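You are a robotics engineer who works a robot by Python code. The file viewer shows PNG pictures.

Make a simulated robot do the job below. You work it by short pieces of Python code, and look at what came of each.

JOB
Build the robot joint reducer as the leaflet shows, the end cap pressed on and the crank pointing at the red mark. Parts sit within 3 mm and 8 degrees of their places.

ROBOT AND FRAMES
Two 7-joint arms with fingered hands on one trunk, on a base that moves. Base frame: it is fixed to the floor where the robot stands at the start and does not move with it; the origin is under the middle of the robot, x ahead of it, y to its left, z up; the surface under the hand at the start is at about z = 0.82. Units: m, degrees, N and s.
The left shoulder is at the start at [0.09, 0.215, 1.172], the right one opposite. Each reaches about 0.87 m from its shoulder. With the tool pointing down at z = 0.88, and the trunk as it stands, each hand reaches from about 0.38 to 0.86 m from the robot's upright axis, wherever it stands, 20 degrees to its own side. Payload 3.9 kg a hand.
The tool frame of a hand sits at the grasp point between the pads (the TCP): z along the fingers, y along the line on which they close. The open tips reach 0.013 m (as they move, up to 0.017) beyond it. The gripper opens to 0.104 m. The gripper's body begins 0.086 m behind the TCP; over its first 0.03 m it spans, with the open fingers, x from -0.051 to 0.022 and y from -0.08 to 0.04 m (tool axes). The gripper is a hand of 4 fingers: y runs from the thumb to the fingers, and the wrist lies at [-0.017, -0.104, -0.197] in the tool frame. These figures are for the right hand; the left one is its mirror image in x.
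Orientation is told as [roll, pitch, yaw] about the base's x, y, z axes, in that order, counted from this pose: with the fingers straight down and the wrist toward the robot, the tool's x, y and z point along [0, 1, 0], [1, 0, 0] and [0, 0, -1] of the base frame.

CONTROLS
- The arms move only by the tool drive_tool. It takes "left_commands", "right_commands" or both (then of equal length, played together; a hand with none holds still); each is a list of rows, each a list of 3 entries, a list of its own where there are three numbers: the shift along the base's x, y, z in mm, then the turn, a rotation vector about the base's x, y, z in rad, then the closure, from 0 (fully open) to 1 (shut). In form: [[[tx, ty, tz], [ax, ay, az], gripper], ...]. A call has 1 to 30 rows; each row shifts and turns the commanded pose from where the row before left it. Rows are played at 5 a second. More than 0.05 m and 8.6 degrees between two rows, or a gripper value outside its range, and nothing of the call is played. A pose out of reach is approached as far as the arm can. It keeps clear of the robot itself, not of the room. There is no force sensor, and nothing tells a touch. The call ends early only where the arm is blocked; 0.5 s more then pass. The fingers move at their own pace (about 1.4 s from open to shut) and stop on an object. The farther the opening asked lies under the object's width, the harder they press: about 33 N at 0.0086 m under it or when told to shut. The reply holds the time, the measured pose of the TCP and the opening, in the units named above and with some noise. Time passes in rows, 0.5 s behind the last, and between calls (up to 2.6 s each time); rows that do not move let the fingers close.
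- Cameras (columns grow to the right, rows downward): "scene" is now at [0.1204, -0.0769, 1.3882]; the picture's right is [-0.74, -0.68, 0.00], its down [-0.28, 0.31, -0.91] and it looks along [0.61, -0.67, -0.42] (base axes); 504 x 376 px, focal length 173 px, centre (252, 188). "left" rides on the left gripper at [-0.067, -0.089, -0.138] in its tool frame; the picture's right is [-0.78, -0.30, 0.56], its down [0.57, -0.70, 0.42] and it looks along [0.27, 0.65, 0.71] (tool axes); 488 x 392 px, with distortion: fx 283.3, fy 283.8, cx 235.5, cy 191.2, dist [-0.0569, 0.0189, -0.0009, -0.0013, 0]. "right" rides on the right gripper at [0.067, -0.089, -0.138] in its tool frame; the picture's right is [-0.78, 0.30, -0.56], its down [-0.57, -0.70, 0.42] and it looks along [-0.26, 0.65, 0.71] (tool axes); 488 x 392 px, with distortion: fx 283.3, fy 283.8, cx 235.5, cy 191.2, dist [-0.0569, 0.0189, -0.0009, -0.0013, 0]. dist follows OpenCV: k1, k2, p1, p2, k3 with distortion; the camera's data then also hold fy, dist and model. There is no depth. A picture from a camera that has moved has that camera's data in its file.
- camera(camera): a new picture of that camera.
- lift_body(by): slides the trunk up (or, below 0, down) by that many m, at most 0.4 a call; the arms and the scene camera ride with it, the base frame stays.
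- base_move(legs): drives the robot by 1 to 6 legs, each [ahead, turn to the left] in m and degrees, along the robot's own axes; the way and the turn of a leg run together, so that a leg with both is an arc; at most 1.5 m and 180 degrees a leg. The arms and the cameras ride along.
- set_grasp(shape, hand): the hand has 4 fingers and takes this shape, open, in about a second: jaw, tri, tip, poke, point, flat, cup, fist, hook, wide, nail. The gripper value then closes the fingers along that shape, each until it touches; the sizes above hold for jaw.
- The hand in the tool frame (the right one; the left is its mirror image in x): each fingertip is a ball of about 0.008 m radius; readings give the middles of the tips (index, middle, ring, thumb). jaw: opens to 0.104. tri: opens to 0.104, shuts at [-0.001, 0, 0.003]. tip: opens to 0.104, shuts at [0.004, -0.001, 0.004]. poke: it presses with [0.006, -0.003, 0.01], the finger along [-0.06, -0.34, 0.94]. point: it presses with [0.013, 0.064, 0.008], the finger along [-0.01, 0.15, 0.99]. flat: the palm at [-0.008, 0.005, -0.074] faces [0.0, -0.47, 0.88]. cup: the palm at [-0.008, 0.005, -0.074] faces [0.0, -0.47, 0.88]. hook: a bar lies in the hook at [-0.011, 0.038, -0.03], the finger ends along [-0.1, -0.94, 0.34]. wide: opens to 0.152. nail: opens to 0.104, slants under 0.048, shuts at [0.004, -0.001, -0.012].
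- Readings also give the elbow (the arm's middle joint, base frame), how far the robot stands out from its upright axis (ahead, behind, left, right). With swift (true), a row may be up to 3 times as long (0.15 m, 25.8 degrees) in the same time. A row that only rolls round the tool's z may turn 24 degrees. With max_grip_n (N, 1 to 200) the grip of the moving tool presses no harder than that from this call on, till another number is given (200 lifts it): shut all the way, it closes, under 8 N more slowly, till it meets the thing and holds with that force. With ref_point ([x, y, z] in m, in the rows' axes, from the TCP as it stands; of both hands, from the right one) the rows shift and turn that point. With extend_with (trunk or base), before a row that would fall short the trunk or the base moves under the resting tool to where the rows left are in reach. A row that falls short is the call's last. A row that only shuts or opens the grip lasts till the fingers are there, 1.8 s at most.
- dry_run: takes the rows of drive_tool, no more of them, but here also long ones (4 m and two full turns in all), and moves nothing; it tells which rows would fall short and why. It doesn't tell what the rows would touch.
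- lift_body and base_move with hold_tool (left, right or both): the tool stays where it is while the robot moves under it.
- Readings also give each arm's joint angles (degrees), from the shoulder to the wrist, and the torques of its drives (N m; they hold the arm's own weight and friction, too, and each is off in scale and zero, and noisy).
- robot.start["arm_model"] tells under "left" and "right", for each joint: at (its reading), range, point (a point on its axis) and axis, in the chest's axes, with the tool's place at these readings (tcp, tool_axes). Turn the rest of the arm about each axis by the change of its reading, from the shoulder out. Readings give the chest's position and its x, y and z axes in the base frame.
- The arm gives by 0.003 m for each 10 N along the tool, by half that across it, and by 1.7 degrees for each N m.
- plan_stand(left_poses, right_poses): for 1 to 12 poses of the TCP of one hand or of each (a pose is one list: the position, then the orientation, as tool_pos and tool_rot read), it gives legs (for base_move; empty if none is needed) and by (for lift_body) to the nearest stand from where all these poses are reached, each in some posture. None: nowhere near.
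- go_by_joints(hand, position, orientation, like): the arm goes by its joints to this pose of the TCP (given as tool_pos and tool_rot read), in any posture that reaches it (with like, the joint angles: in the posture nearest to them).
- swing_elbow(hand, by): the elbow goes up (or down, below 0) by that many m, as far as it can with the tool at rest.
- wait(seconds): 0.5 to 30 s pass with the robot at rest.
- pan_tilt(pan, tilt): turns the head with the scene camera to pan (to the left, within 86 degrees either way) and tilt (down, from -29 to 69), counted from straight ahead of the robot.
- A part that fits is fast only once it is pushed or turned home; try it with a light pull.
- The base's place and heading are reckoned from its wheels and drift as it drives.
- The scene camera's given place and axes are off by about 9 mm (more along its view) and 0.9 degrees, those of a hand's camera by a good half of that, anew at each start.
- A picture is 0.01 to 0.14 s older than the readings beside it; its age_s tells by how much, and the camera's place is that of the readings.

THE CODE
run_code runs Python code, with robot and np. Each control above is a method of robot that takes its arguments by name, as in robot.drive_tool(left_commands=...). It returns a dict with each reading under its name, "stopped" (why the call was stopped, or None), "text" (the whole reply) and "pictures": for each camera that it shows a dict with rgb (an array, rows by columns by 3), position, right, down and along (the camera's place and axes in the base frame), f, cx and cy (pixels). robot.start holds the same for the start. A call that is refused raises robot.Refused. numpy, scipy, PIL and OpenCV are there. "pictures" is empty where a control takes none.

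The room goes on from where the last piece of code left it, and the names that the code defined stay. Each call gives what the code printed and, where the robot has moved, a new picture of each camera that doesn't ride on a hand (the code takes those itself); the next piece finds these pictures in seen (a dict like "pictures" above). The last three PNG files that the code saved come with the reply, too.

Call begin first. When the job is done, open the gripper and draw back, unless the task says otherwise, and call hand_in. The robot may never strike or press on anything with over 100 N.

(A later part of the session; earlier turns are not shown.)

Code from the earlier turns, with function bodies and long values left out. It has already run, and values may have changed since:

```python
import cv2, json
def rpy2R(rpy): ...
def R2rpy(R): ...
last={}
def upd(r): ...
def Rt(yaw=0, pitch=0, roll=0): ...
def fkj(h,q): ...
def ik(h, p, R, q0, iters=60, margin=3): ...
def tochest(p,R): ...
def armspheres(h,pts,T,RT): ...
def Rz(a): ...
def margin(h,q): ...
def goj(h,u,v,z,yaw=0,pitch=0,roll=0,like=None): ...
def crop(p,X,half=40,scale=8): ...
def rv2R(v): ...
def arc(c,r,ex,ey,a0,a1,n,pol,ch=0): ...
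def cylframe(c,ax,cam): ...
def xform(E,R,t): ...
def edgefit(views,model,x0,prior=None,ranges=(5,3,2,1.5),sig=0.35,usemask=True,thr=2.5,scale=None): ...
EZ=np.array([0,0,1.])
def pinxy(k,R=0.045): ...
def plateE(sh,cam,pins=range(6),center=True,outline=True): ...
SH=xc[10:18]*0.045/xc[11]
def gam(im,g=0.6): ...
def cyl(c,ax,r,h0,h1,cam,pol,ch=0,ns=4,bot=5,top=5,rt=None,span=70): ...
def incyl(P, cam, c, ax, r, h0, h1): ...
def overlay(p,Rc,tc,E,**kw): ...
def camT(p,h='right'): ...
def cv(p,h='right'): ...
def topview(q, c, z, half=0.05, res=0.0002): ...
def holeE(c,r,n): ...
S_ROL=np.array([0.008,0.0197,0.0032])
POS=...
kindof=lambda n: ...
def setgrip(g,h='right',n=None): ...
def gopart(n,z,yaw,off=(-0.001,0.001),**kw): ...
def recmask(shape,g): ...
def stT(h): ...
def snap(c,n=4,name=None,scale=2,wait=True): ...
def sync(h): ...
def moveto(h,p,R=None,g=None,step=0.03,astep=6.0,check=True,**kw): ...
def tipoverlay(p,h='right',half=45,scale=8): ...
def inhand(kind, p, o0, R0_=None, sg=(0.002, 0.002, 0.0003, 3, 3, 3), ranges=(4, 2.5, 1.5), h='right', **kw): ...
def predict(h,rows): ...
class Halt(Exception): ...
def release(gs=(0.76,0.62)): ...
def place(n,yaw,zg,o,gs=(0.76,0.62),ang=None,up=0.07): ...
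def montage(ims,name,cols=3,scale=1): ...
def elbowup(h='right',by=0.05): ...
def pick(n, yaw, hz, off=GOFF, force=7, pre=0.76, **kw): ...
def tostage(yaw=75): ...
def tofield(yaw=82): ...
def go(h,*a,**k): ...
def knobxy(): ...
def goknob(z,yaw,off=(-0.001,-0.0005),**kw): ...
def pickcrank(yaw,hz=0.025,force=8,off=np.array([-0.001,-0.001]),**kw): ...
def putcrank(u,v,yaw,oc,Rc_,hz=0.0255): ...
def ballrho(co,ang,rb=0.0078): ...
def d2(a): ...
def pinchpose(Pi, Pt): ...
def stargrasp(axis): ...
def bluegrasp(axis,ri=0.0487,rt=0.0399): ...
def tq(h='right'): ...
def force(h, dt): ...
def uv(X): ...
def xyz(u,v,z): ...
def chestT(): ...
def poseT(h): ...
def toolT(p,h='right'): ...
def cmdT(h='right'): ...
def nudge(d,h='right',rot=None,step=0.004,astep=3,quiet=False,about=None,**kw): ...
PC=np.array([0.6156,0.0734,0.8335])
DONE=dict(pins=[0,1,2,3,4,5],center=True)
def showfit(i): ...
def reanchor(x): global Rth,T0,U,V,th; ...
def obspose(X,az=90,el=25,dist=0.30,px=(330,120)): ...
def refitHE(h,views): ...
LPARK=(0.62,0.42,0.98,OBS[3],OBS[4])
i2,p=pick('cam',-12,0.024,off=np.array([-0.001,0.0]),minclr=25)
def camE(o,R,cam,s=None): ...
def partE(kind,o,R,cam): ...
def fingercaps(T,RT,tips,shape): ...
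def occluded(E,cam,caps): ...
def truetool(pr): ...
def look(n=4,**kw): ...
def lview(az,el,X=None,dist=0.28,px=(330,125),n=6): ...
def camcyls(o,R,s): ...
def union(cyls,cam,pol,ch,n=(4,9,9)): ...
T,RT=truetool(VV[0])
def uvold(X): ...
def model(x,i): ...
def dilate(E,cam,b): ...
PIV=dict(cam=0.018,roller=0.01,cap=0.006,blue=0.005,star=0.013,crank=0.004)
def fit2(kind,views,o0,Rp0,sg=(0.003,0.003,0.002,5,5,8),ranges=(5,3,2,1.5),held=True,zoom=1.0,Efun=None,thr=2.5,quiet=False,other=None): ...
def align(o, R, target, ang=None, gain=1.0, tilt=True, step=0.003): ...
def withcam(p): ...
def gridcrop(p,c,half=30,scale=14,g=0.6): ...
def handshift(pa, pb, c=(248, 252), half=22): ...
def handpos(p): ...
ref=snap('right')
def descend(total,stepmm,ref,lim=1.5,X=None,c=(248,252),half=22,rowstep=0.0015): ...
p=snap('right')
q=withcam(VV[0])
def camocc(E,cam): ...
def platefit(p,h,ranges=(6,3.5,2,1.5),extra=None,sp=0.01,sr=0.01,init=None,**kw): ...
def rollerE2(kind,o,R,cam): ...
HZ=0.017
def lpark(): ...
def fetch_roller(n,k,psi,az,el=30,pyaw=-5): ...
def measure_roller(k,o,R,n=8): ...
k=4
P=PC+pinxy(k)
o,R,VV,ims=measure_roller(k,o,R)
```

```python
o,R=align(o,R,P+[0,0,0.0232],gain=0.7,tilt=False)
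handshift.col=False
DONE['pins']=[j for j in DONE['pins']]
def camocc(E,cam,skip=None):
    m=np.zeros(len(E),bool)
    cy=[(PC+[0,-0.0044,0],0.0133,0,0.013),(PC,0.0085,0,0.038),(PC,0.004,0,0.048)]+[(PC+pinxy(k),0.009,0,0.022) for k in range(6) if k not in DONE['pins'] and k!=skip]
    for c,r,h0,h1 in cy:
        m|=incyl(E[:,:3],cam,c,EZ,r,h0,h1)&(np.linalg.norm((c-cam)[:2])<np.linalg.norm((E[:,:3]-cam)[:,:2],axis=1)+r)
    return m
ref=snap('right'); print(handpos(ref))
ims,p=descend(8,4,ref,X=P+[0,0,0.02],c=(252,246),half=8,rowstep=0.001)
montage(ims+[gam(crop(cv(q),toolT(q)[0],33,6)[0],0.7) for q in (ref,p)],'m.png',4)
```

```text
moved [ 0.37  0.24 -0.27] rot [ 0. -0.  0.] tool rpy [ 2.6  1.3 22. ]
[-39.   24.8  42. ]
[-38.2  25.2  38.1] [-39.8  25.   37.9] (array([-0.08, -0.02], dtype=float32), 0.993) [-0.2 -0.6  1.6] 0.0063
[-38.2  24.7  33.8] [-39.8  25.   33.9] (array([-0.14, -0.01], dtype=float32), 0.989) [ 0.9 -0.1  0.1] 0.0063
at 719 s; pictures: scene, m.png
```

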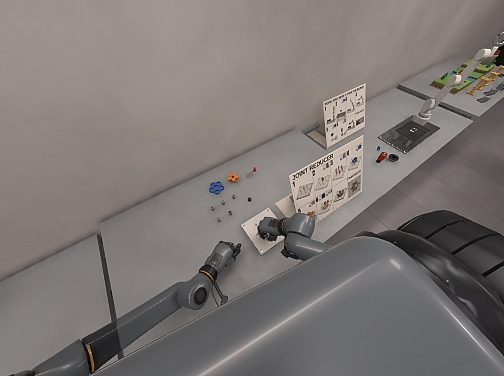

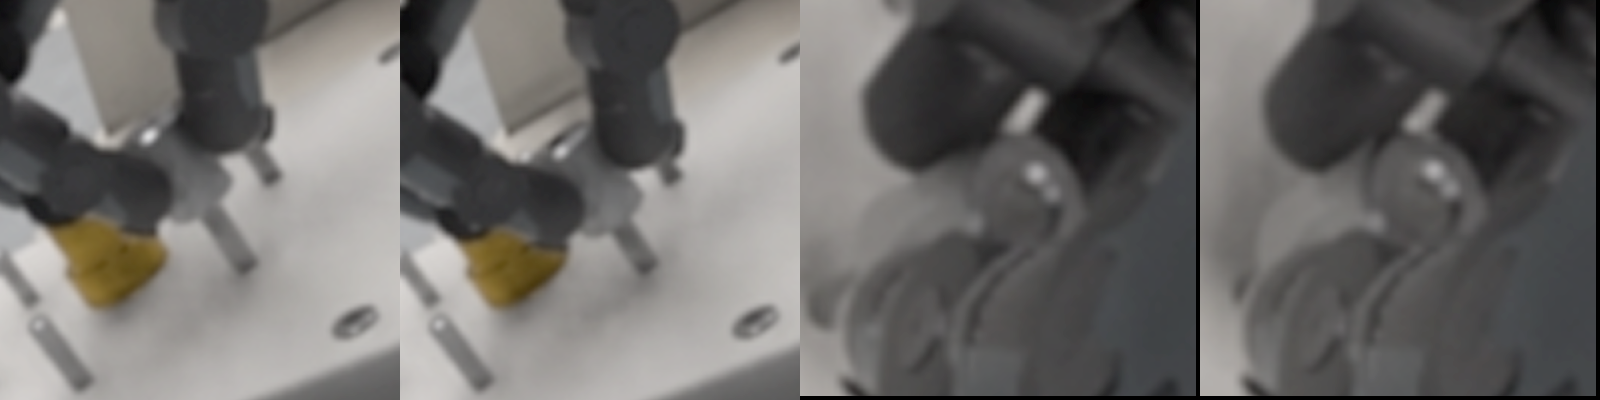

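```python
def finish_roller(k,ref,rest):
    P=PC+pinxy(k); DONE['pins']=[j for j in DONE['pins'] if j!=k]
    ims,p=descend(rest,7.5,ref,X=P+[0,0,0.015],c=(252,246),half=8,rowstep=0.002,lim=2.5)
    setgrip(0.79); upd(robot.wait(seconds=0.5)); nudge([0,0,0.02],step=0.005,quiet=True); nudge([0,0,0.035],step=0.012,quiet=True); setgrip(0.62)
    VV=look(4)
    o,R,i2=fit2('roller',VV,P.copy(),np.eye(3),sg=(0.0004,0.0004,0.002,0.5,0.5,0.1),ranges=(3,2,1.5),Efun=rollerE2,other=lambda E,c:camocc(E,c,k))
    print('seated rel pin',((o-P)*1000).round(2))
    return ims+[cv2.resize(i,(400,400),interpolation=cv2.INTER_AREA) for i in i2]
ims=finish_roller(4,ref,14.5); montage(ims,'m.png',4)
```

```text
[-38.4  24.8  26.3] [-39.8  25.   26.7] (array([-0.04,  0.2 ], dtype=float32), 0.98) [-1.2 -0.7  1.2] 0.0062
[-38.9  24.7  19.9] [-39.8  25.   19.4] (array([0.09, 0.18], dtype=float32), 0.962) [-1.6 -0.3  3.3] 0.0062
 plate n 84 mad 0.11 d [2.6 0.6 0.2] [-0.04  0.24  0.05] sd [0.1  0.05 0.16]
 plate n 128 mad 0.23 d [ 2.4 -2.2 -0. ] [-0.07 -0.01 -0.04] sd [0.18 0.35 0.17]
  roller rel plate mm [-38.64  22.53   0.6 ] tilt [-0.2 -0.5] ang -0.0 n [54, 45] mad 0.17 sd [0.25 0.2  0.37 0.37 0.39 0.1 ] nuis [-0.1  0.  -0.1  0.2 -0.1 -0.1  0.1 -0.2]
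seated rel pin [0.33 0.03 0.6 ]
at 728 s; pictures: scene, m.png
```

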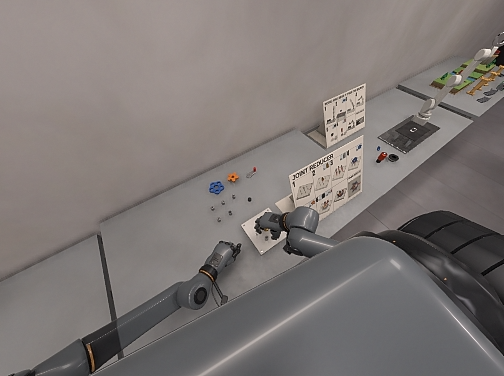

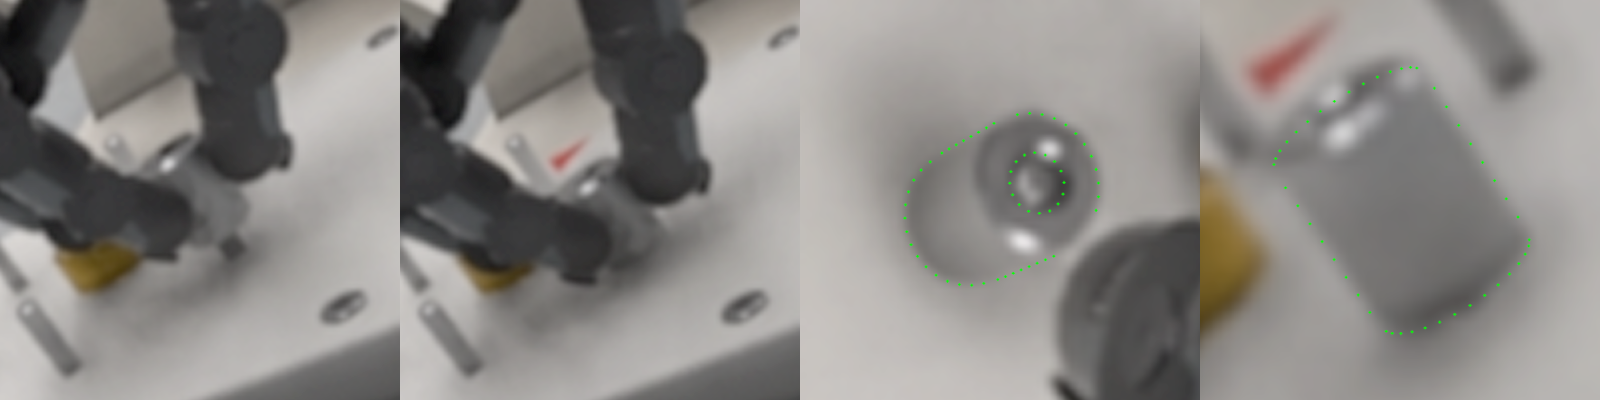

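```python
def stage1(n,k,psi,az,el=20):
    P=PC+pinxy(k); o,R,VV,ims=fetch_roller(n,k,psi,az,el)
    o,R=align(o,R,P+[0,0,0.0245]); o,R,VV,i2=measure_roller(k,o,R)
    montage(ims+i2,'m.png',4,0.65); return o,R
o,R=stage1('r4',5,-30,70)
```

```text
right uvz [0.7755 0.1609 0.906 ] rpyT [-0.   0.  -4.7] w 0.0397 q [0, 11, -36, 99, -12, -61, 37] el [0.34 0.06 1.1 ] clr [152.  88. 206.] cz 1.386
r4 at [0.7754 0.1604 0.    ] moved [-0.3  0.6  0. ] n 57 mad 0.33 in tool [-0.5  0.  84.4]
right uvz [0.776  0.1616 0.8391] rpyT [ 0.  -0.1 -4.7] w 0.0397 q [2, 13, -40, 86, -14, -50, 45] el [0.35 0.05 1.1 ] clr [143.  92. 169.] cz 1.386
r4 at [0.7753 0.1608 0.    ] moved [-0.2  0.4  0. ] n 45 mad 0.33 in tool [-0.2 -0.  17.4]
held width 0.0088
right uvz [0.5758 0.0521 0.8764] rpyT [  0.   -0.2 -29.7] w 0.0073 q [-37, 22, -30, 118, -32, -52, 62] el [0.14 0.05 1.16] clr [ 46.  90. 206.] cz 1.387
NOT MOVED: left hand would fall short: row 6, 7, 8, 9, 10, 11 (row 6: joint 3, 7 at its end (1 is at the shoulder); short by 0.028 m and 4.0 degrees; another posture of the arm reaches the last pose; with extend_with the robot looks for a place from which the rows are in reach)
left fingertips at the last pose, as now bent (base frame): [[0.721, -0.113, 0.912], [0.734, -0.126, 0.924], [0.753, -0.133, 0.928],
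left uvz [0.6196 0.4191 0.979 ] rpyT [ -0.2 -21.3 -67.2] w 0.0001 q [46, 90, -103, 123, -119, -19, 173] el [0.54 0.79 1.39] clr [423. 122. 257.] cz 1.387
Traceback (most recent call last):
  File "code90", line 3, in stage1
    P=PC+pinxy(k); o,R,VV,ims=fetch_roller(n,k,psi,az,el)
                              ~~~~~~~~~~~~^^^^^^^^^^^^^^^
  File "code86", line 32, in fetch_roller
    go('left',*obspose(P+[0,0,0.03],az,el,0.29),quiet=True)
    ~~^^^^^^^^^^^^^^^^^^^^^^^^^^^^^^^^^^^^^^^^^^^^^^^^^^^^^
  File "code53", line 4, in go
    r=_go(h,*a,**k); pm,_=pose(h); p,R=CMD[h]
  File "code50", line 17, in go
    if r is None or r['stopped']: stT(h); raise Halt('move refused or stopped')
                                          ^^^^^^^^^^^^^^^^^^^^^^^^^^^^^^^^^^^^^
Halt: move refused or stopped
at 747 s; pictures: scene
```

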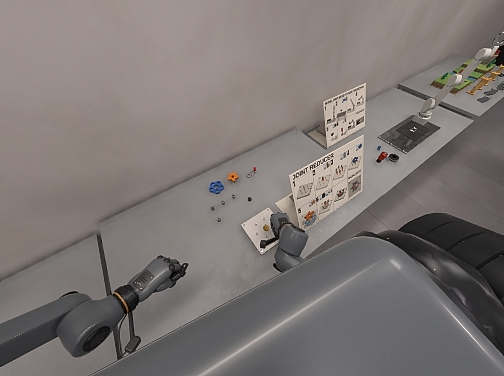

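```python
def lpark():
    go('left',*LPARK,quiet=True)
    if last['left_elbow'][2]>1.26: upd(robot.swing_elbow(hand='left',by=float(1.2-last['left_elbow'][2]))); stT('left')
lpark()
k=5; P=PC+pinxy(k)
go('left',*obspose(P+[0,0,0.03],72,20,0.29))
VV=look(6); T,RT=truetool(VV[0])
o,R,ims=fit2('roller',VV,T+RT@[-0.001,-0.0005,HZ+0.0005],np.eye(3),sg=(0.002,0.002,0.0015,5,5,0.1),ranges=(4,3,2,1.5),Efun=rollerE2,other=camocc)
print('rel pin',((o-P)*1000).round(2),'in tool',(RT.T@(o-T)*1000).round(1))
o,R=align(o,R,P+[0,0,0.0245]); o,R,VV,i2=measure_roller(k,o,R)
montage(ims+i2,'m.png',4,0.65)
```

```text
left uvz [0.6193 0.4199 0.9784] rpyT [ -0.2 -21.4 -67.3] w 0.0001 q [48, 90, -106, 123, -118, -19, 173] el [0.54 0.79 1.39] clr [424. 121. 256.] cz 1.385
NOT MOVED: left hand would fall short: row 5, 6, 7, 8, 9, 10 (row 5: joint 3, 7 at its end (1 is at the shoulder); short by 0.011 m and 1.0 degrees; another posture of the arm reaches the last pose; with extend_with the robot looks for a place from which the rows are in reach)
left fingertips at the last pose, as now bent (base frame): [[0.719, -0.106, 0.913], [0.732, -0.119, 0.925], [0.751, -0.125, 0.929], 
left uvz [0.6193 0.4199 0.9784] rpyT [ -0.2 -21.4 -67.3] w 0.0001 q [48, 90, -106, 123, -118, -19, 173] el [0.54 0.79 1.39] clr [424. 121. 256.] cz 1.385
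Traceback (most recent call last):
  File "code91", line 7, in <module>
    go('left',*obspose(P+[0,0,0.03],72,20,0.29))
    ~~^^^^^^^^^^^^^^^^^^^^^^^^^^^^^^^^^^^^^^^^^^
  File "code53", line 4, in go
    r=_go(h,*a,**k); pm,_=pose(h); p,R=CMD[h]
  File "code50", line 17, in go
    if r is None or r['stopped']: stT(h); raise Halt('move refused or stopped')
                                          ^^^^^^^^^^^^^^^^^^^^^^^^^^^^^^^^^^^^^
Halt: move refused or stopped
at 748 s; pictures: scene
```

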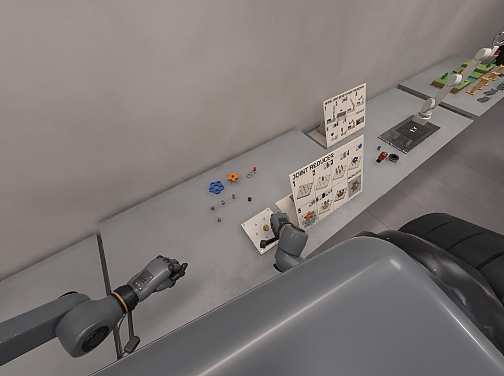

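```python
QL=[-25,46,-20,115,-84,36,98]
def lreset():
    go('left',0.64,0.50,1.04,-55,-15,quiet=True)
    goj('left',0.64,0.50,1.04,-55,-15,like=QL); sync('left')
lreset()
```

```text
NOT MOVED: left hand would fall short: row 3, 4 (row 3: joint 3, 7 at its end (1 is at the shoulder); short by 0.016 m and 2.0 degrees; another posture of the arm reaches the last pose; with extend_with the robot looks for a place from which the rows are in reach)
left fingertips at the last pose, as now bent (base frame): [[0.776, 0.227, 1.082], [0.794, 0.225, 1.093], [0.812, 0.233, 1.098], [0.771, 0.174, 1
left uvz [0.6193 0.4199 0.9784] rpyT [ -0.2 -21.4 -67.3] w 0.0001 q [48, 90, -106, 123, -118, -19, 173] el [0.54 0.79 1.39] clr [424. 121. 256.] cz 1.385
Traceback (most recent call last):
  File "code92", line 6, in <module>
    lreset()
    ~~~~~~^^
  File "code92", line 4, in lreset
    go('left',0.64,0.50,1.04,-55,-15,quiet=True)
    ~~^^^^^^^^^^^^^^^^^^^^^^^^^^^^^^^^^^^^^^^^^^
  File "code53", line 4, in go
    r=_go(h,*a,**k); pm,_=pose(h); p,R=CMD[h]
  File "code50", line 17, in go
    if r is None or r['stopped']: stT(h); raise Halt('move refused or stopped')
                                          ^^^^^^^^^^^^^^^^^^^^^^^^^^^^^^^^^^^^^
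Halt: move refused or stopped
at 748 s; pictures: scene
```

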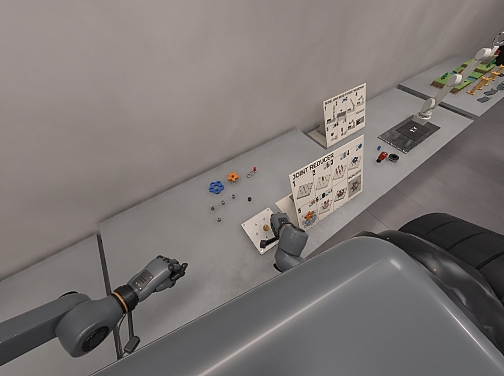

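```python
def jpath(h,u,v,z,yaw,pitch,like):
    q1,_=ik(h,*tochest(xyz(u,v,z),Rt(yaw,pitch)),like); q0=np.array(last[h+'_joint angles']); c,C=chestT(); W=[]
    for t in np.linspace(0,1,15):
        T,RT,pts,_=fkj(h,np.radians(q0+(q1-q0)*t)); Pp,r=armspheres(h,pts,T,RT); W.append(np.c_[np.vstack([Pp,T])@C.T+c,np.r_[r,0.03]])
    W=np.vstack(W); print(q1.round(0),'min v',(W[:,1]-W[:,3]).min(),'min z',(W[:,2]-W[:,3]).min(),'max u',(W[:,0]+W[:,3]).max()); return q1,W
q1,W=jpath('left',0.64,0.50,1.04,-55,-15,QL)
if (W[:,1]-W[:,3]).min()>0.28 and (W[:,2]-W[:,3]).min()>0.88:
    goj('left',0.64,0.50,1.04,-55,-15,like=q1); sync('left')
    k=5; P=PC+pinxy(k); go('left',*LPARK)
    go('left',*obspose(P+[0,0,0.03],72,20,0.29))
    VV=look(6); T,RT=truetool(VV[0])
    o,R,ims=fit2('roller',VV,T+RT@[-0.001,-0.0005,HZ+0.0005],np.eye(3),sg=(0.002,0.002,0.0015,5,5,0.1),ranges=(4,3,2,1.5),Efun=rollerE2,other=camocc)
    print('rel pin',((o-P)*1000).round(2),'in tool',(RT.T@(o-T)*1000).round(1))
    o,R=align(o,R,P+[0,0,0.0245]); o,R,VV,i2=measure_roller(k,o,R)
    montage(ims+i2,'m.png',4,0.65)
```

```text
[-51.  62.   6. 129. -79.  28. 115.] min v 0.30059551474123547 min z 0.9469130614636434 max u 0.7045844457766552
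left uvz [0.639  0.5007 1.0391] rpyT [  0.  -15.2 -55.2] w 0.0001 q [-51, 63, 5, 128, -77, 27, 113] el [0.29 0.8  1.31] clr [409. 109. 334.] cz 1.385
left uvz [0.6205 0.4188 0.9808] rpyT [ -0.  -20.8 -67.3] w 0.0001 q [-36, 53, -16, 120, -80, 30, 98] el [0.31 0.77 1.24] clr [423. 118. 260.] cz 1.385
left uvz [0.7026 0.1533 0.8775] rpyT [  -0.1  -27.1 -100.1] w 0.0001 q [19, 13, -43, 58, -79, 50, 78] el [0.52 0.55 1.12] clr [190.  83. 138.] cz 1.386
 plate n 136 mad 0.08 d [-0.5 -0.9 -0.7] [ 0.03  0.09 -0.02] sd [0.04 0.04 0.14]
 plate n 144 mad 0.17 d [-0.2  0.8  0.7] [ 0.57  0.15 -0.07] sd [0.05 0.17 0.11]
  roller rel plate mm [-37.33 -23.83  22.29] tilt [ 0.5 -6.2] ang 0.0 n [25, 27] mad 0.19 sd [0.31 0.49 0.47 1.36 0.9  0.1 ] nuis [-0.1  0.1  0.   0.1 -0.3 -0.3 -0.2 -0.3]
rel pin [ 1.64 -1.33 22.29] in tool [-1.7  2.4 20.1]
  moved [-1.64  1.33  2.21] rot [-6.2 -0.5  0. ] tool rpy [ -5.2  -3.5 -29.8]
 plate n 141 mad 0.09 d [ 0.3  0.1 -0.4] [0.11 0.08 0.  ] sd [0.04 0.04 0.14]
 plate n 149 mad 0.18 d [0.5 0.6 1. ] [ 0.56  0.18 -0.05] sd [0.05 0.18 0.11]
  roller rel plate mm [-38.11 -22.14  24.81] tilt [ 1.2 -2. ] ang 0.0 n [28, 25] mad 0.22 sd [0.29 0.53 0.45 1.07 0.85 0.1 ] nuis [-0.   0.1  0.   0.2 -0.1 -0.   0.7 -0.2]
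rel pin [ 0.86  0.36 24.81] in tool [-1.5  1.9 20. ]
at 758 s; pictures: scene, m.png
```

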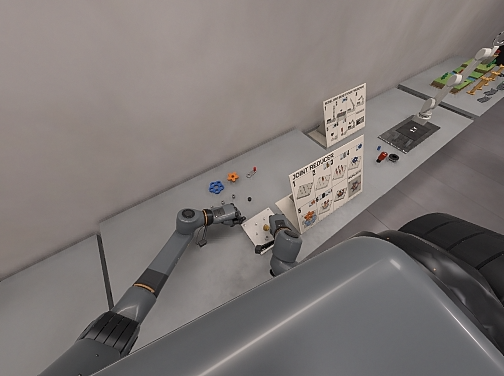

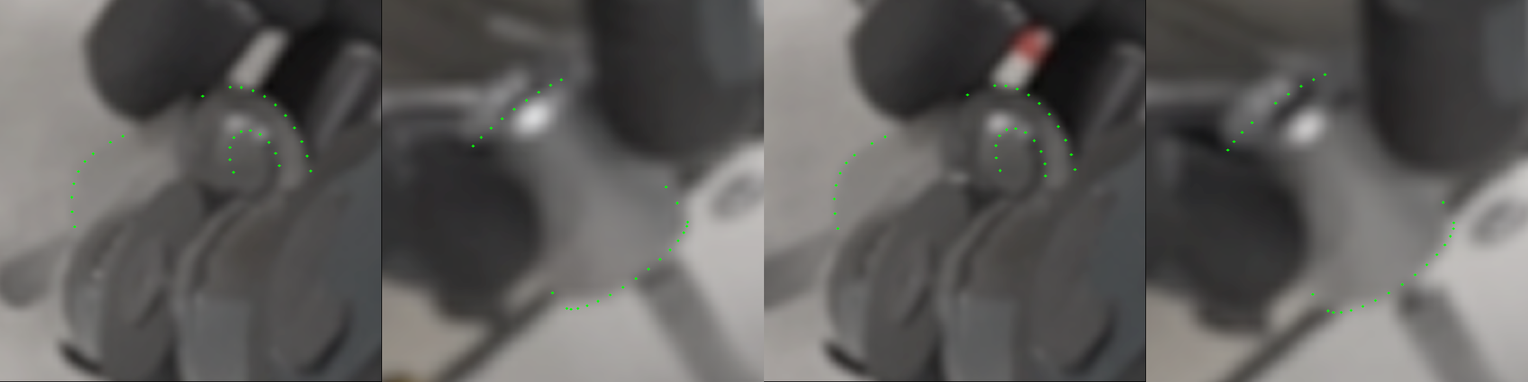

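```python
V3=VV+[lview(75,36,P+[0,0,0.03],0.28,n=8)]
def rollerE2(kind,o,R,cam):
    r,h,rh=S_ROL; ax=R[:,2]; ex,ey=cylframe(o,ax,cam); el=(cam-o)@ax/np.linalg.norm(cam-o)
    E=[cyl(o,ax,r,0.0005,h-0.0005,cam,0,0,ns=8,bot=0,top=0),arc(o+ax*0.0002,r-0.0002,ex,ey,-80,80,15,0),arc(o+ax*(h-0.0002),r-0.0002,ex,ey,100,260,15,0)]
    if el>0.5: E.append(arc(o+ax*h,rh,ex,ey,0,337.5,16,-1))
    return np.vstack(E)
o2,R2,ims=fit2('roller',V3,o,R,sg=(0.0015,0.0015,0.001,3,3,0.1),ranges=(3,2,1.5),Efun=rollerE2,other=camocc); print((o2-P)*1000)
o3,R3,_=fit2('roller',[V3[0],V3[2]],o,R,sg=(0.0015,0.0015,0.001,3,3,0.1),ranges=(3,2,1.5),Efun=rollerE2,other=camocc); print((o3-P)*1000)
montage(ims,'m.png',3)
```

```text
plate n 128 mad 0.11 d [-0.1  1.2 -0. ] [0.21 0.08 0.11] sd [0.05 0.17 0.13]
  roller rel plate mm [-37.96 -22.21  25.15] tilt [ 0.3 -0.7] ang 0.0 n [28, 26, 32] mad 0.27 sd [0.27 0.51 0.42 0.86 0.66 0.1 ] nuis [ 0.   0.   0.1  0.2 -0.1 -0.2 -0.4  0.1  0.1  0.3  0.8  0.1]
[ 1.0109  0.2858 25.1476]
  roller rel plate mm [-38.12 -21.87  25.51] tilt [ 0.4 -0.7] ang 0.0 n [28, 32] mad 0.21 sd [0.32 0.65 0.6  0.9  0.69 0.1 ] nuis [0.1 0.  0.1 0.1 0.1 0.2 0.3 0.1]
[ 0.8498  0.6311 25.5149]
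at 760 s; pictures: scene, m.png
```

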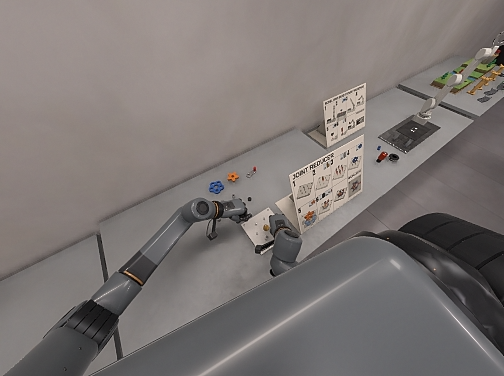

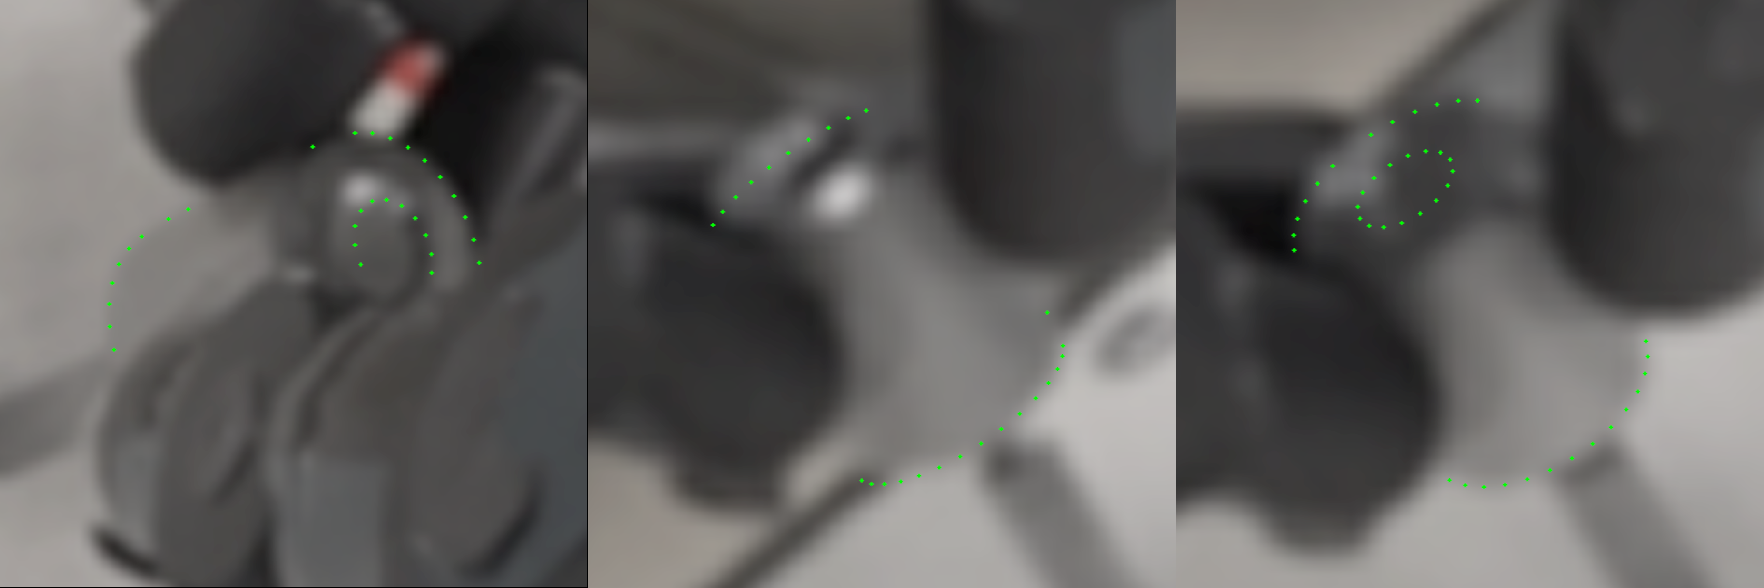

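```python
o=(o2+o3)/2; o,R=align(o,R2,P+[0,0,0.0235],gain=0.85,tilt=False)
def insert_roller(k,o):
    P=PC+pinxy(k); ref=snap('right'); print(handpos(ref)); z0=(o[2]-P[2])*1000
    ims,p=descend(z0-15.5,4.2,ref,X=P+[0,0,0.02],c=(252,246),half=8,rowstep=0.001)
    s=handshift(ref,p,(252,246),8)
    if s is None or np.linalg.norm(s[0])>1.5:
        montage(ims+[gam(crop(cv(q),toolT(q)[0],33,6)[0],0.7) for q in (ref,p)],'m.png',4); raise Halt('slip')
    ims=ims[-1:]+finish_roller(k,ref,14.5)[1:]; montage(ims,'m.png',4)
insert_roller(5,o)
```

```text
moved [-0.79 -0.39 -1.56] rot [-0. -0.  0.] tool rpy [ -5.2  -3.5 -29.8]
[-40.5 -18.2  42.2]
[-41.  -17.7  38.5] [-41.1 -18.6  39.1] (array([ 0.35, -0.05], dtype=float32), 0.972) [ 0.6 -0.6 -0.1] 0.0076
[-40.5 -18.4  34.6] [-41.1 -18.6  35. ] (array([ 0.1 , -0.09], dtype=float32), 0.983) [-0.5  0.4  0.6] 0.0073
[-39.9 -19.3  27.3] [-41.1 -18.6  27.8] (array([0.43, 0.22], dtype=float32), 0.925) [ 1.1 -0.1 -1.8] 0.0079
[-40.2 -18.7  20.8] [-41.1 -18.6  20.5] (array([ 1.78, -0.29], dtype=float32), 0.85) [ 2.5 -1.9  0. ] 0.0082
 plate n 166 mad 0.11 d [ 0.6  0.5 -0.9] [ 0.02  0.03 -0.05] sd [0.05 0.05 0.13]
 plate n 122 mad 0.11 d [-0.1  1.5 -0.4] [0.19 0.03 0.06] sd [0.05 0.19 0.14]
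  roller rel plate mm [-38.81 -22.67  -0.1 ] tilt [-0.1 -0. ] ang -0.0 n [57, 50] mad 0.11 sd [0.21 0.33 0.47 0.38 0.32 0.1 ] nuis [-0.1  0.1 -0.3  0.1 -0.3 -0.2  1.2 -0.2]
seated rel pin [ 0.16 -0.17 -0.1 ]
at 774 s; pictures: scene, m.png
```

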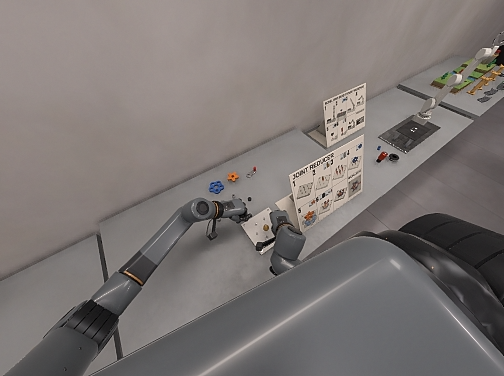

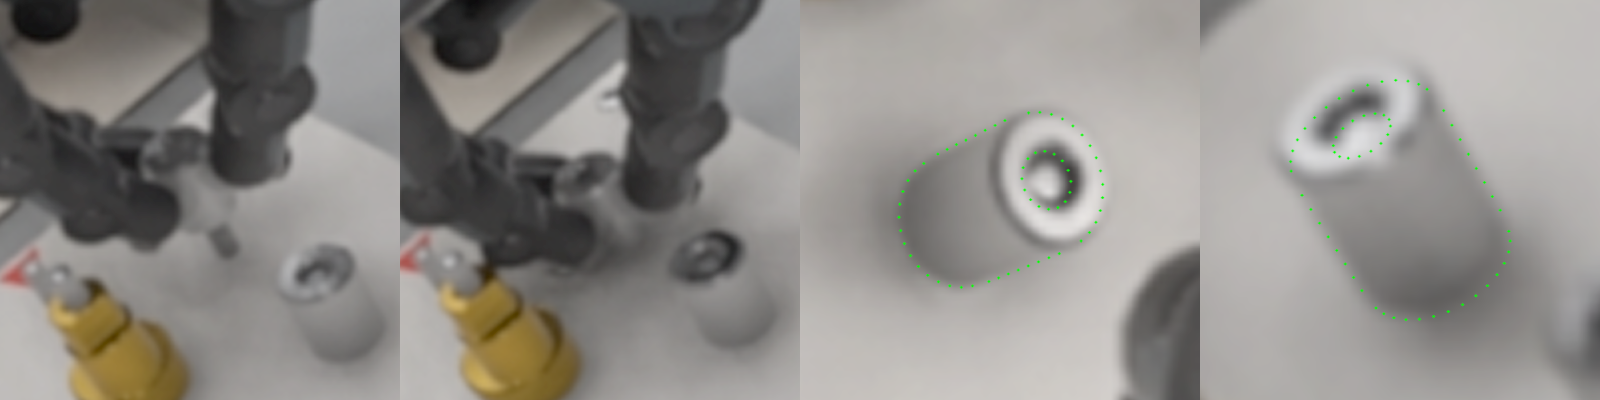

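```python
go('right',0.66,0.06,0.95,-15,quiet=True)
W=[lview(75,36,PC+[-0.03,0,0.01],0.28,n=8),lview(105,18,PC+[-0.03,0,0.01],0.28,n=8)]
go('right',0.60,0.065,0.925,-15,quiet=True); p=snap('right',8); showfit(platefit(p,'right',ranges=(4,2.5,1.5),sp=0.002,sr=0.003)); W.append(p)
def rollerE3(o,R,cam,s):
    r,h,rh,c=s; ax=R[:,2]; ex,ey=cylframe(o,ax,cam); el=(cam-o)@ax/np.linalg.norm(cam-o)
    # silhouette of a chamfered cylinder
    a,b=(c*0.75,c*0.15) if el>0.68 else (c*0.15,c*0.75)
    E=[cyl(o,ax,r,c,h-c,cam,0,0,ns=8,bot=0,top=0),arc(o+ax*a,r-b,ex,ey,-75,75,15,0),arc(o+ax*(h-a),r-b,ex,ey,105,255,15,0)]
    H=arc(o+ax*h,rh,ex,ey,0,337.5,16,-1)
    if el<0.5: H[:,10]=-1
    return np.vstack(E+[H])
def model(x,i):
    p=W[i]; E=[]
    for j,k in enumerate((4,5)):
        e=rollerE3(PC+pinxy(k)+np.r_[x[5+2*j:7+2*j],x[4]],np.eye(3),p['tc'],x[:4]); e[camocc(e,p['tc'],k),10]=-1; E.append(e)
    return p['Rc'],p['tc'],np.vstack(E)
X0=np.r_[0.008,0.022,0.004,0.0008,0.0003,0,0,0,0]; S=np.r_[0.0005,0.002,0.0007,0.0002,0.0005,[0.0004]*4]
x,info=edgefit(W,model,X0,lambda x:(x-X0)/S,ranges=(2,1.5,1.5),scale=S,usemask=False); print(x,info['mad'],info['sd'])
montage([overlay(p,*model(x,i),half=45 if i<2 else 54,scale=6 if i<2 else 5) for i,p in enumerate(W)],'m.png',3)
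```

```text
plate n 116 mad 0.1 d [-0.3  0.7  1.1] [ 0.31  0.06 -0.02] sd [0.06 0.16 0.14]
 plate n 125 mad 0.19 d [ 0.6 -1.3 -0.8] [0.18 0.07 0.1 ] sd [0.08 0.24 0.12]
 plate n 147 mad 0.09 d [-0.  -0.7 -0.9] [-0.07  0.13 -0.07] sd [0.04 0.04 0.14]
[ 0.0078  0.022   0.0037  0.0008  0.0006 -0.0002  0.0004 -0.0001  0.0006] 0.17842399191586455 [0.     0.0002 0.0001 0.0001 0.0001 0.     0.0001 0.     0.0001]
at 780 s; pictures: scene, m.png
```

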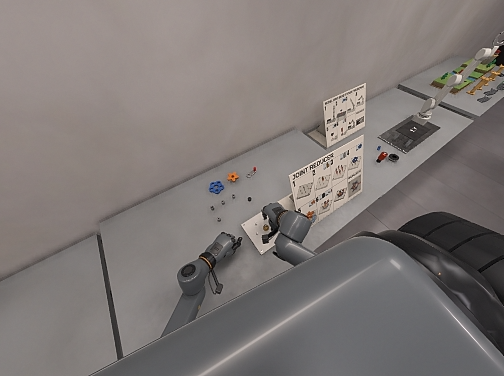

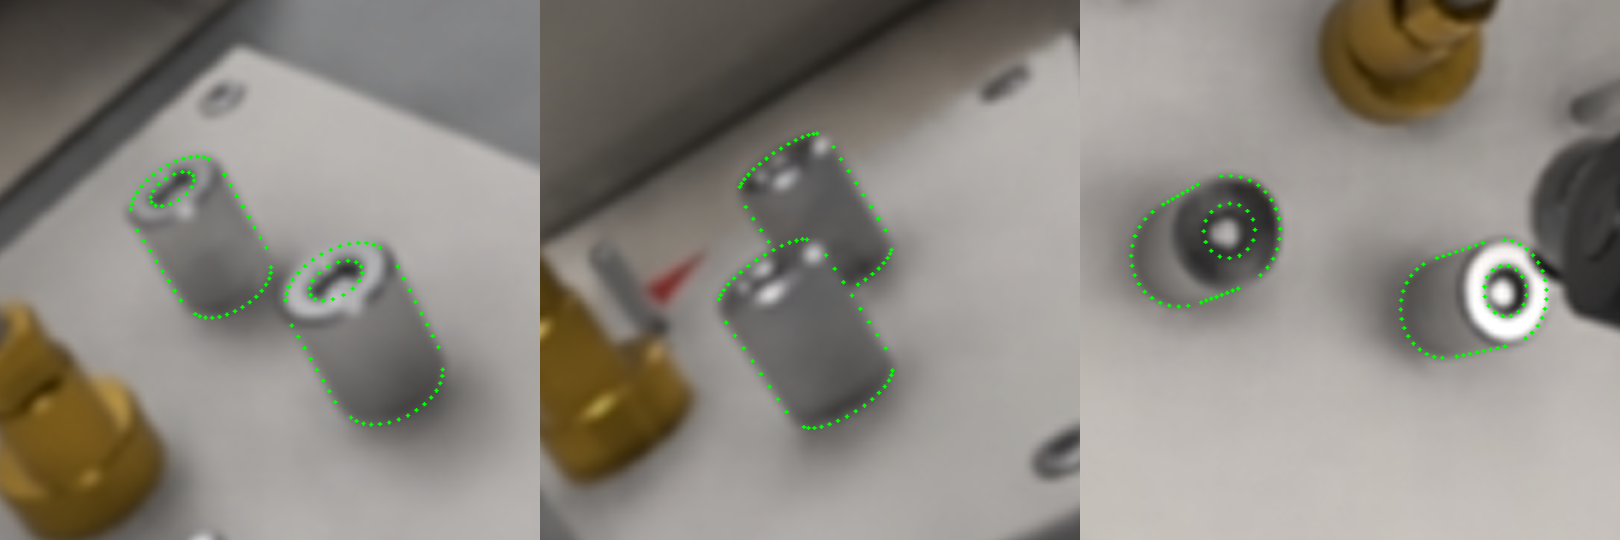

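```python
S_R3=np.array([0.0079,0.022,0.0037,0.0008]); S_ROL=np.array([0.0079,0.021,0.0034]); PIV['roller']=0.011
def rollerE2(kind,o,R,cam): return rollerE3(o,R,cam,S_R3)
def lpark():
    go('left',*LPARK,quiet=True); q=np.array(last['left_joint angles'])
    if margin('left',q)<20 or q[5]<10:
        q1,W=jpath('left',0.64,0.50,1.04,-55,-15,QL)
        if (W[:,1]-W[:,3]).min()>0.28 and (W[:,2]-W[:,3]).min()>0.88: goj('left',0.64,0.50,1.04,-55,-15,like=q1); sync('left'); go('left',*LPARK,quiet=True)
def do_roller(n,k,psi,az,el=24):
    P=PC+pinxy(k); o,R,VV,ims=fetch_roller(n,k,psi,az,el)
    tl=np.degrees(np.linalg.norm(R[:2,2]))
    if tl>10 or np.linalg.norm((o-P)[:2])>0.006: montage(ims,'m0.png'); raise Halt('odd pose')
    o,R=align(o,R,P+[0,0,0.0245]); o,R,VV,i2=measure_roller(k,o,R)
    montage(ims+i2,'m0.png',4,0.6)
    if np.linalg.norm((o-P)[:2])>0.002: raise Halt('still off')
    o,R=align(o,R,np.r_[P[:2],P[2]+0.0235],gain=0.8,tilt=False)
    insert_roller(k,o)
do_roller('r1',3,12,110)
```

```text
right uvz [0.7738 0.2206 0.9087] rpyT [ 0.1 -0.1 -5.1] w 0.0392 q [5, 12, -46, 96, -15, -64, 49] el [0.36 0.05 1.1 ] clr [186.  87. 207.] cz 1.387
r1 at [0.7772 0.2227 0.    ] moved [3.4 3.4 0. ] n 55 mad 0.35 in tool [ 2.8  2.7 87. ]
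right uvz [0.7762 0.224  0.8387] rpyT [ 0.  -0.2 -5. ] w 0.0392 q [7, 11, -49, 82, -19, -54, 57] el [0.37 0.06 1.1 ] clr [177.  82. 168.] cz 1.387
r1 at [0.7771 0.2239 0.    ] moved [-0.1  1.2  0. ] n 45 mad 0.57 in tool [-0.6  0.1 17.5]
held width 0.0081
right uvz [0.6166 0.1205 0.8773] rpyT [-0.  -0.4 12. ] w 0.0081 q [-21, 41, -42, 119, -7, -42, 35] el [ 0.21 -0.06  1.16] clr [113. 111. 206.] cz 1.386
 plate n 83 mad 0.15 d [ 1.   1.8 -0.5] [-0.05 -0.03  0.01] sd [0.08 0.07 0.2 ]
 plate n 79 mad 0.11 d [0.6 0.7 0.2] [ 0.11 -0.08  0.03] sd [0.06 0.33 0.17]
  roller rel plate mm [ 2.02 45.65 22.56] tilt [ 0.6 -3.9] ang 0.0 n [26, 28] mad 0.24 sd [0.47 0.35 0.49 0.55 1.24 0.1 ] nuis [-0.1  0.  -0.  -0.2 -0.2 -0.2 -0.1 -0.2]
rel pin [ 2.02  0.65 22.56] in tool [-2.2  1.6 18.9]
  moved [-2.02 -0.65  1.94] rot [-3.9 -0.6  0. ] tool rpy [-3.9  0.2 12. ]
 plate n 85 mad 0.15 d [ 1.3  1.6 -0. ] [-0.06  0.03 -0.01] sd [0.08 0.08 0.2 ]
 plate n 83 mad 0.09 d [0.7 0.5 0.5] [ 0.18 -0.04  0.03] sd [0.06 0.31 0.15]
  roller rel plate mm [ 0.29 44.49 24.74] tilt [-1.  -3.5] ang -0.0 n [27, 26] mad 0.29 sd [0.47 0.36 0.48 0.65 1.12 0.1 ] nuis [-0.  -0.   0.  -0.1 -0.  -0.  -0.1 -0.1]
rel pin [ 0.29 -0.51 24.74] in tool [-1.9  1.6 19.1]
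  moved [-0.23  0.41 -0.99] rot [-0.  0.  0.] tool rpy [-3.9  0.2 12. ]
[-2.5 47.7 43. ]
[-3.1 48.1 38.7] [-2.  47.5 39.9] (array([-0.2 , -0.62], dtype=float32), 0.957) [-0.3 -0.7  0.2] 0.0089
[-2.3 47.9 35. ] [-2.  47.5 35.8] (array([-0.32, -0.75], dtype=float32), 0.929) [ 2.6  0.4 -1.5] 0.009
[-1.6 48.2 27.3] [-2.  47.5 28.5] (array([-0.1 ,  0.31], dtype=float32), 0.945) [-1.9 -1.2  0.2] 0.0094
[-2.3 47.7 20. ] [-2.  47.5 21.3] (array([ 0.04, -0.36], dtype=float32), 0.917) [-2.1 -0.6  1.6] 0.0083
 plate n 95 mad 0.14 d [ 1.   0.1 -0.5] [ 0.01  0.05 -0.05] sd [0.08 0.07 0.2 ]
 plate n 122 mad 0.14 d [ 0.4 -0.4 -0.4] [0.27 0.07 0.09] sd [0.06 0.28 0.15]
  roller rel plate mm [-0.   45.    0.55] tilt [-0.4 -0. ] ang -0.0 n [56, 44] mad 0.11 sd [0.27 0.23 0.4  0.36 0.39 0.1 ] nuis [ 0.1 -0.  -0.  -0.   0.1  0.1 -0.1  0. ]
seated rel pin [-0.    0.    0.55]
at 817 s; pictures: scene, m0.png, m.png
```

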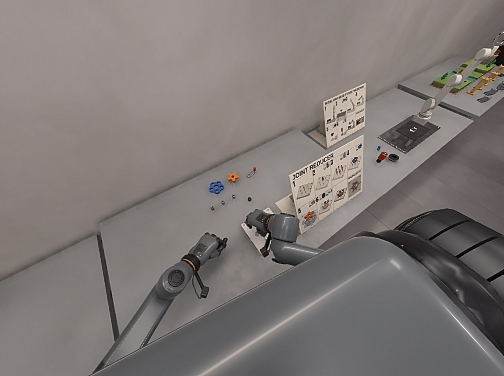

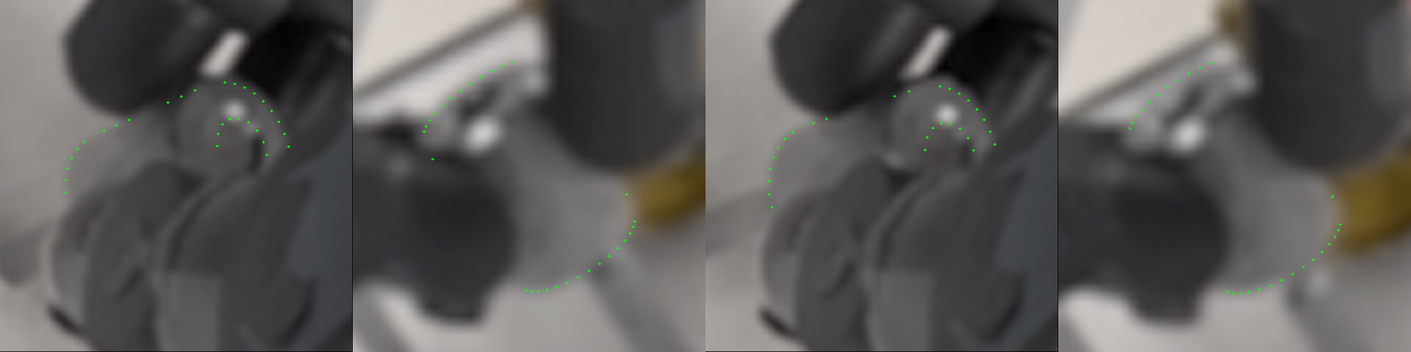

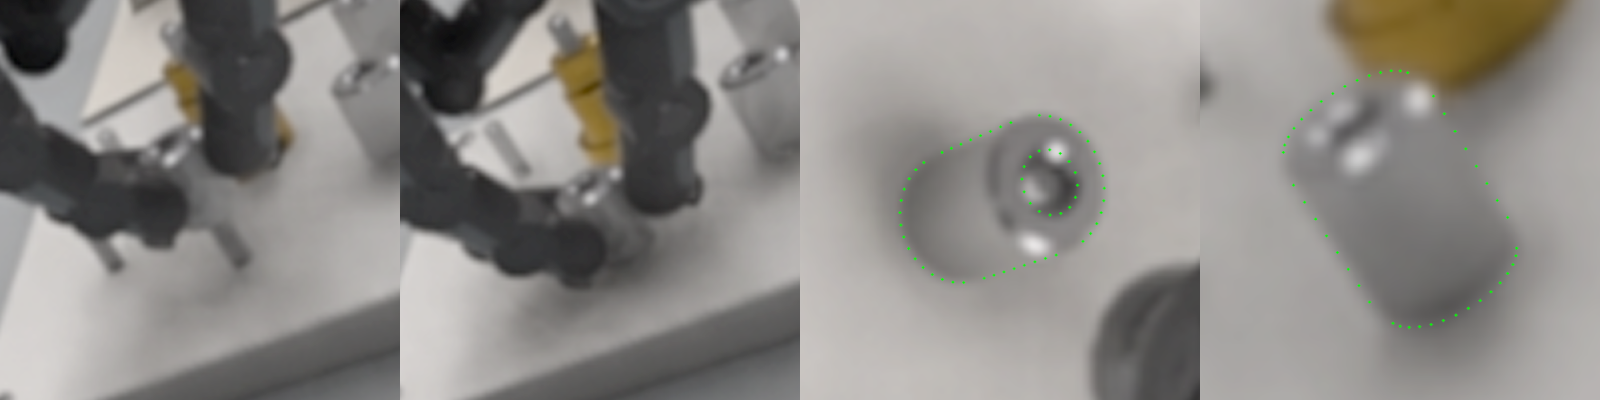

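```python
def fetch_roller(n,k,psi,az,el=30,pyaw=-5):
    lpark(); p_,R_=cmdT(); go('right',p_[0],p_[1],max(p_[2],0.925),R2rpy(R_)[2],quiet=True)
    go('right',0.70,max(POS[n][1],0.10),0.93,pyaw,quiet=True)
    i2,p=pick(n,pyaw,HZ,minclr=30)
    P=PC+pinxy(k); go('right',0.70,0.12,0.93,psi/2,quiet=True); off=rpy2R([0,0,psi])@np.array([-0.002,0.001,0])
    go('right',P[0]-off[0],P[1]-off[1],0.925,psi,quiet=True); go('right',P[0]-off[0],P[1]-off[1],PC[2]+0.028+HZ,psi,step=0.012)
    go('left',*obspose(P+[0,0,0.03],az,el,0.29),quiet=True)
    VV=look(6); T,RT=truetool(VV[0])
    o,R,ims=fit2('roller',VV,T+RT@[-0.002,0.001,HZ+0.0015],np.eye(3),sg=(0.002,0.002,0.0015,2,2,0.1),ranges=(4,3,2,1.5),Efun=rollerE2,other=camocc)
    print('rel pin',((o-P)*1000).round(2),'in tool',(RT.T@(o-T)*1000).round(1))
    return o,rv2R(0.6*cv2.Rodrigues(R)[0][:,0]),VV,ims
for n in ('r2','r5','r3'): POS[n][:2]+=[0.001,0.002]
do_roller('r2',0,-20,68,26)
```

```text
right uvz [0.8436 0.1002 0.9039] rpyT [ 0.1  0.3 -4.8] w 0.0372 q [14, 22, -37, 88, 3, -56, 40] el [ 0.4  -0.01  1.13] clr [ 75. 117. 225.] cz 1.386
r2 at [0.8456 0.1004 0.    ] moved [0.4 1.7 0. ] n 57 mad 0.23 in tool [-0.1  1.6 83.1]
right uvz [0.8453 0.101  0.8386] rpyT [ 0.1  0.1 -4.8] w 0.0372 q [15, 18, -39, 74, -1, -45, 43] el [0.41 0.02 1.12] clr [ 78. 101. 168.] cz 1.386
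r2 at [0.8449 0.101  0.    ] moved [-0.7  0.6  0. ] n 43 mad 0.51 in tool [-0.6 -0.6 17.8]
held width 0.007
right uvz [0.6144 0.0308 0.9241] rpyT [  0.1   0.1 -19.8] w 0.0076 q [-29, 35, -29, 126, -15, -57, 54] el [ 0.18 -0.03  1.17] clr [ 28. 100. 254.] cz 1.385
right uvz [0.6145 0.0335 0.8764] rpyT [ -0.    0.1 -19.9] w 0.0076 q [-28, 32, -31, 116, -19, -51, 56] el [ 0.18 -0.01  1.15] clr [ 38. 117. 206.] cz 1.385
 plate n 86 mad 0.08 d [ 0.1  0.1 -1.9] [0.05 0.21 0.01] sd [0.1  0.05 0.12]
 plate n 107 mad 0.13 d [-0.1  0.2 -1.1] [ 0.42  0.13 -0.  ] sd [0.08 0.26 0.2 ]
  roller rel plate mm [ -0.93 -44.29  24.39] tilt [-0.1 -1.9] ang -0.0 n [20, 27] mad 0.22 sd [0.37 0.47 0.5  1.03 1.1  0.1 ] nuis [-0.1 -0.   0.  -0.2 -0.2 -0.2  0.5  0.2]
rel pin [-0.93  0.71 24.39] in tool [-3.5  0.4 20.5]
  moved [ 0.93 -0.71  0.11] rot [-1.2  0.1  0. ] tool rpy [ -1.1  -0.3 -20. ]
 plate n 85 mad 0.08 d [ 0.5  0.4 -1.3] [ 0.07  0.15 -0.04] sd [0.1  0.06 0.12]
 plate n 103 mad 0.12 d [ 0.1  0.4 -1.1] [ 0.43  0.11 -0.  ] sd [0.08 0.28 0.21]
  roller rel plate mm [  1.03 -45.22  24.33] tilt [ 0.5 -1.7] ang 0.0 n [20, 26] mad 0.17 sd [0.35 0.45 0.46 1.   1.21 0.1 ] nuis [-0.   0.  -0.  -0.2 -0.1 -0.1  0.3  0.1]
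rel pin [ 1.03 -0.22 24.33] in tool [-3.4  0.2 20.5]
  moved [-0.82  0.18 -0.66] rot [-0. -0.  0.] tool rpy [ -1.1  -0.3 -20. ]
[  0.6 -41.9  44.6]
[  0.1 -42.   40.1] [ -0.3 -42.2  39.8] (array([ 0.18, -0.06], dtype=float32), 0.983) [0.1 1.5 1.2] 0.0055
[  0.3 -42.9  36.9] [ -0.3 -42.2  35.7] (array([1.81, 0.87], dtype=float32), 0.808) [1.  1.6 1.1] 0.0061
SLIP, stop
Traceback (most recent call last):
  File "code98", line 14, in <module>
    do_roller('r2',0,-20,68,26)
    ~~~~~~~~~^^^^^^^^^^^^^^^^^^
  File "code97", line 17, in do_roller
    insert_roller(k,o)
    ~~~~~~~~~~~~~^^^^^
  File "code95", line 8, in insert_roller
    montage(ims+[gam(crop(cv(q),toolT(q)[0],33,6)[0],0.7) for q in (ref,p)],'m.png',4); raise Halt('slip')
                                                                                        ^^^^^^^^^^^^^^^^^^
Halt: slip
at 846 s; pictures: scene, m0.png, m.png
```

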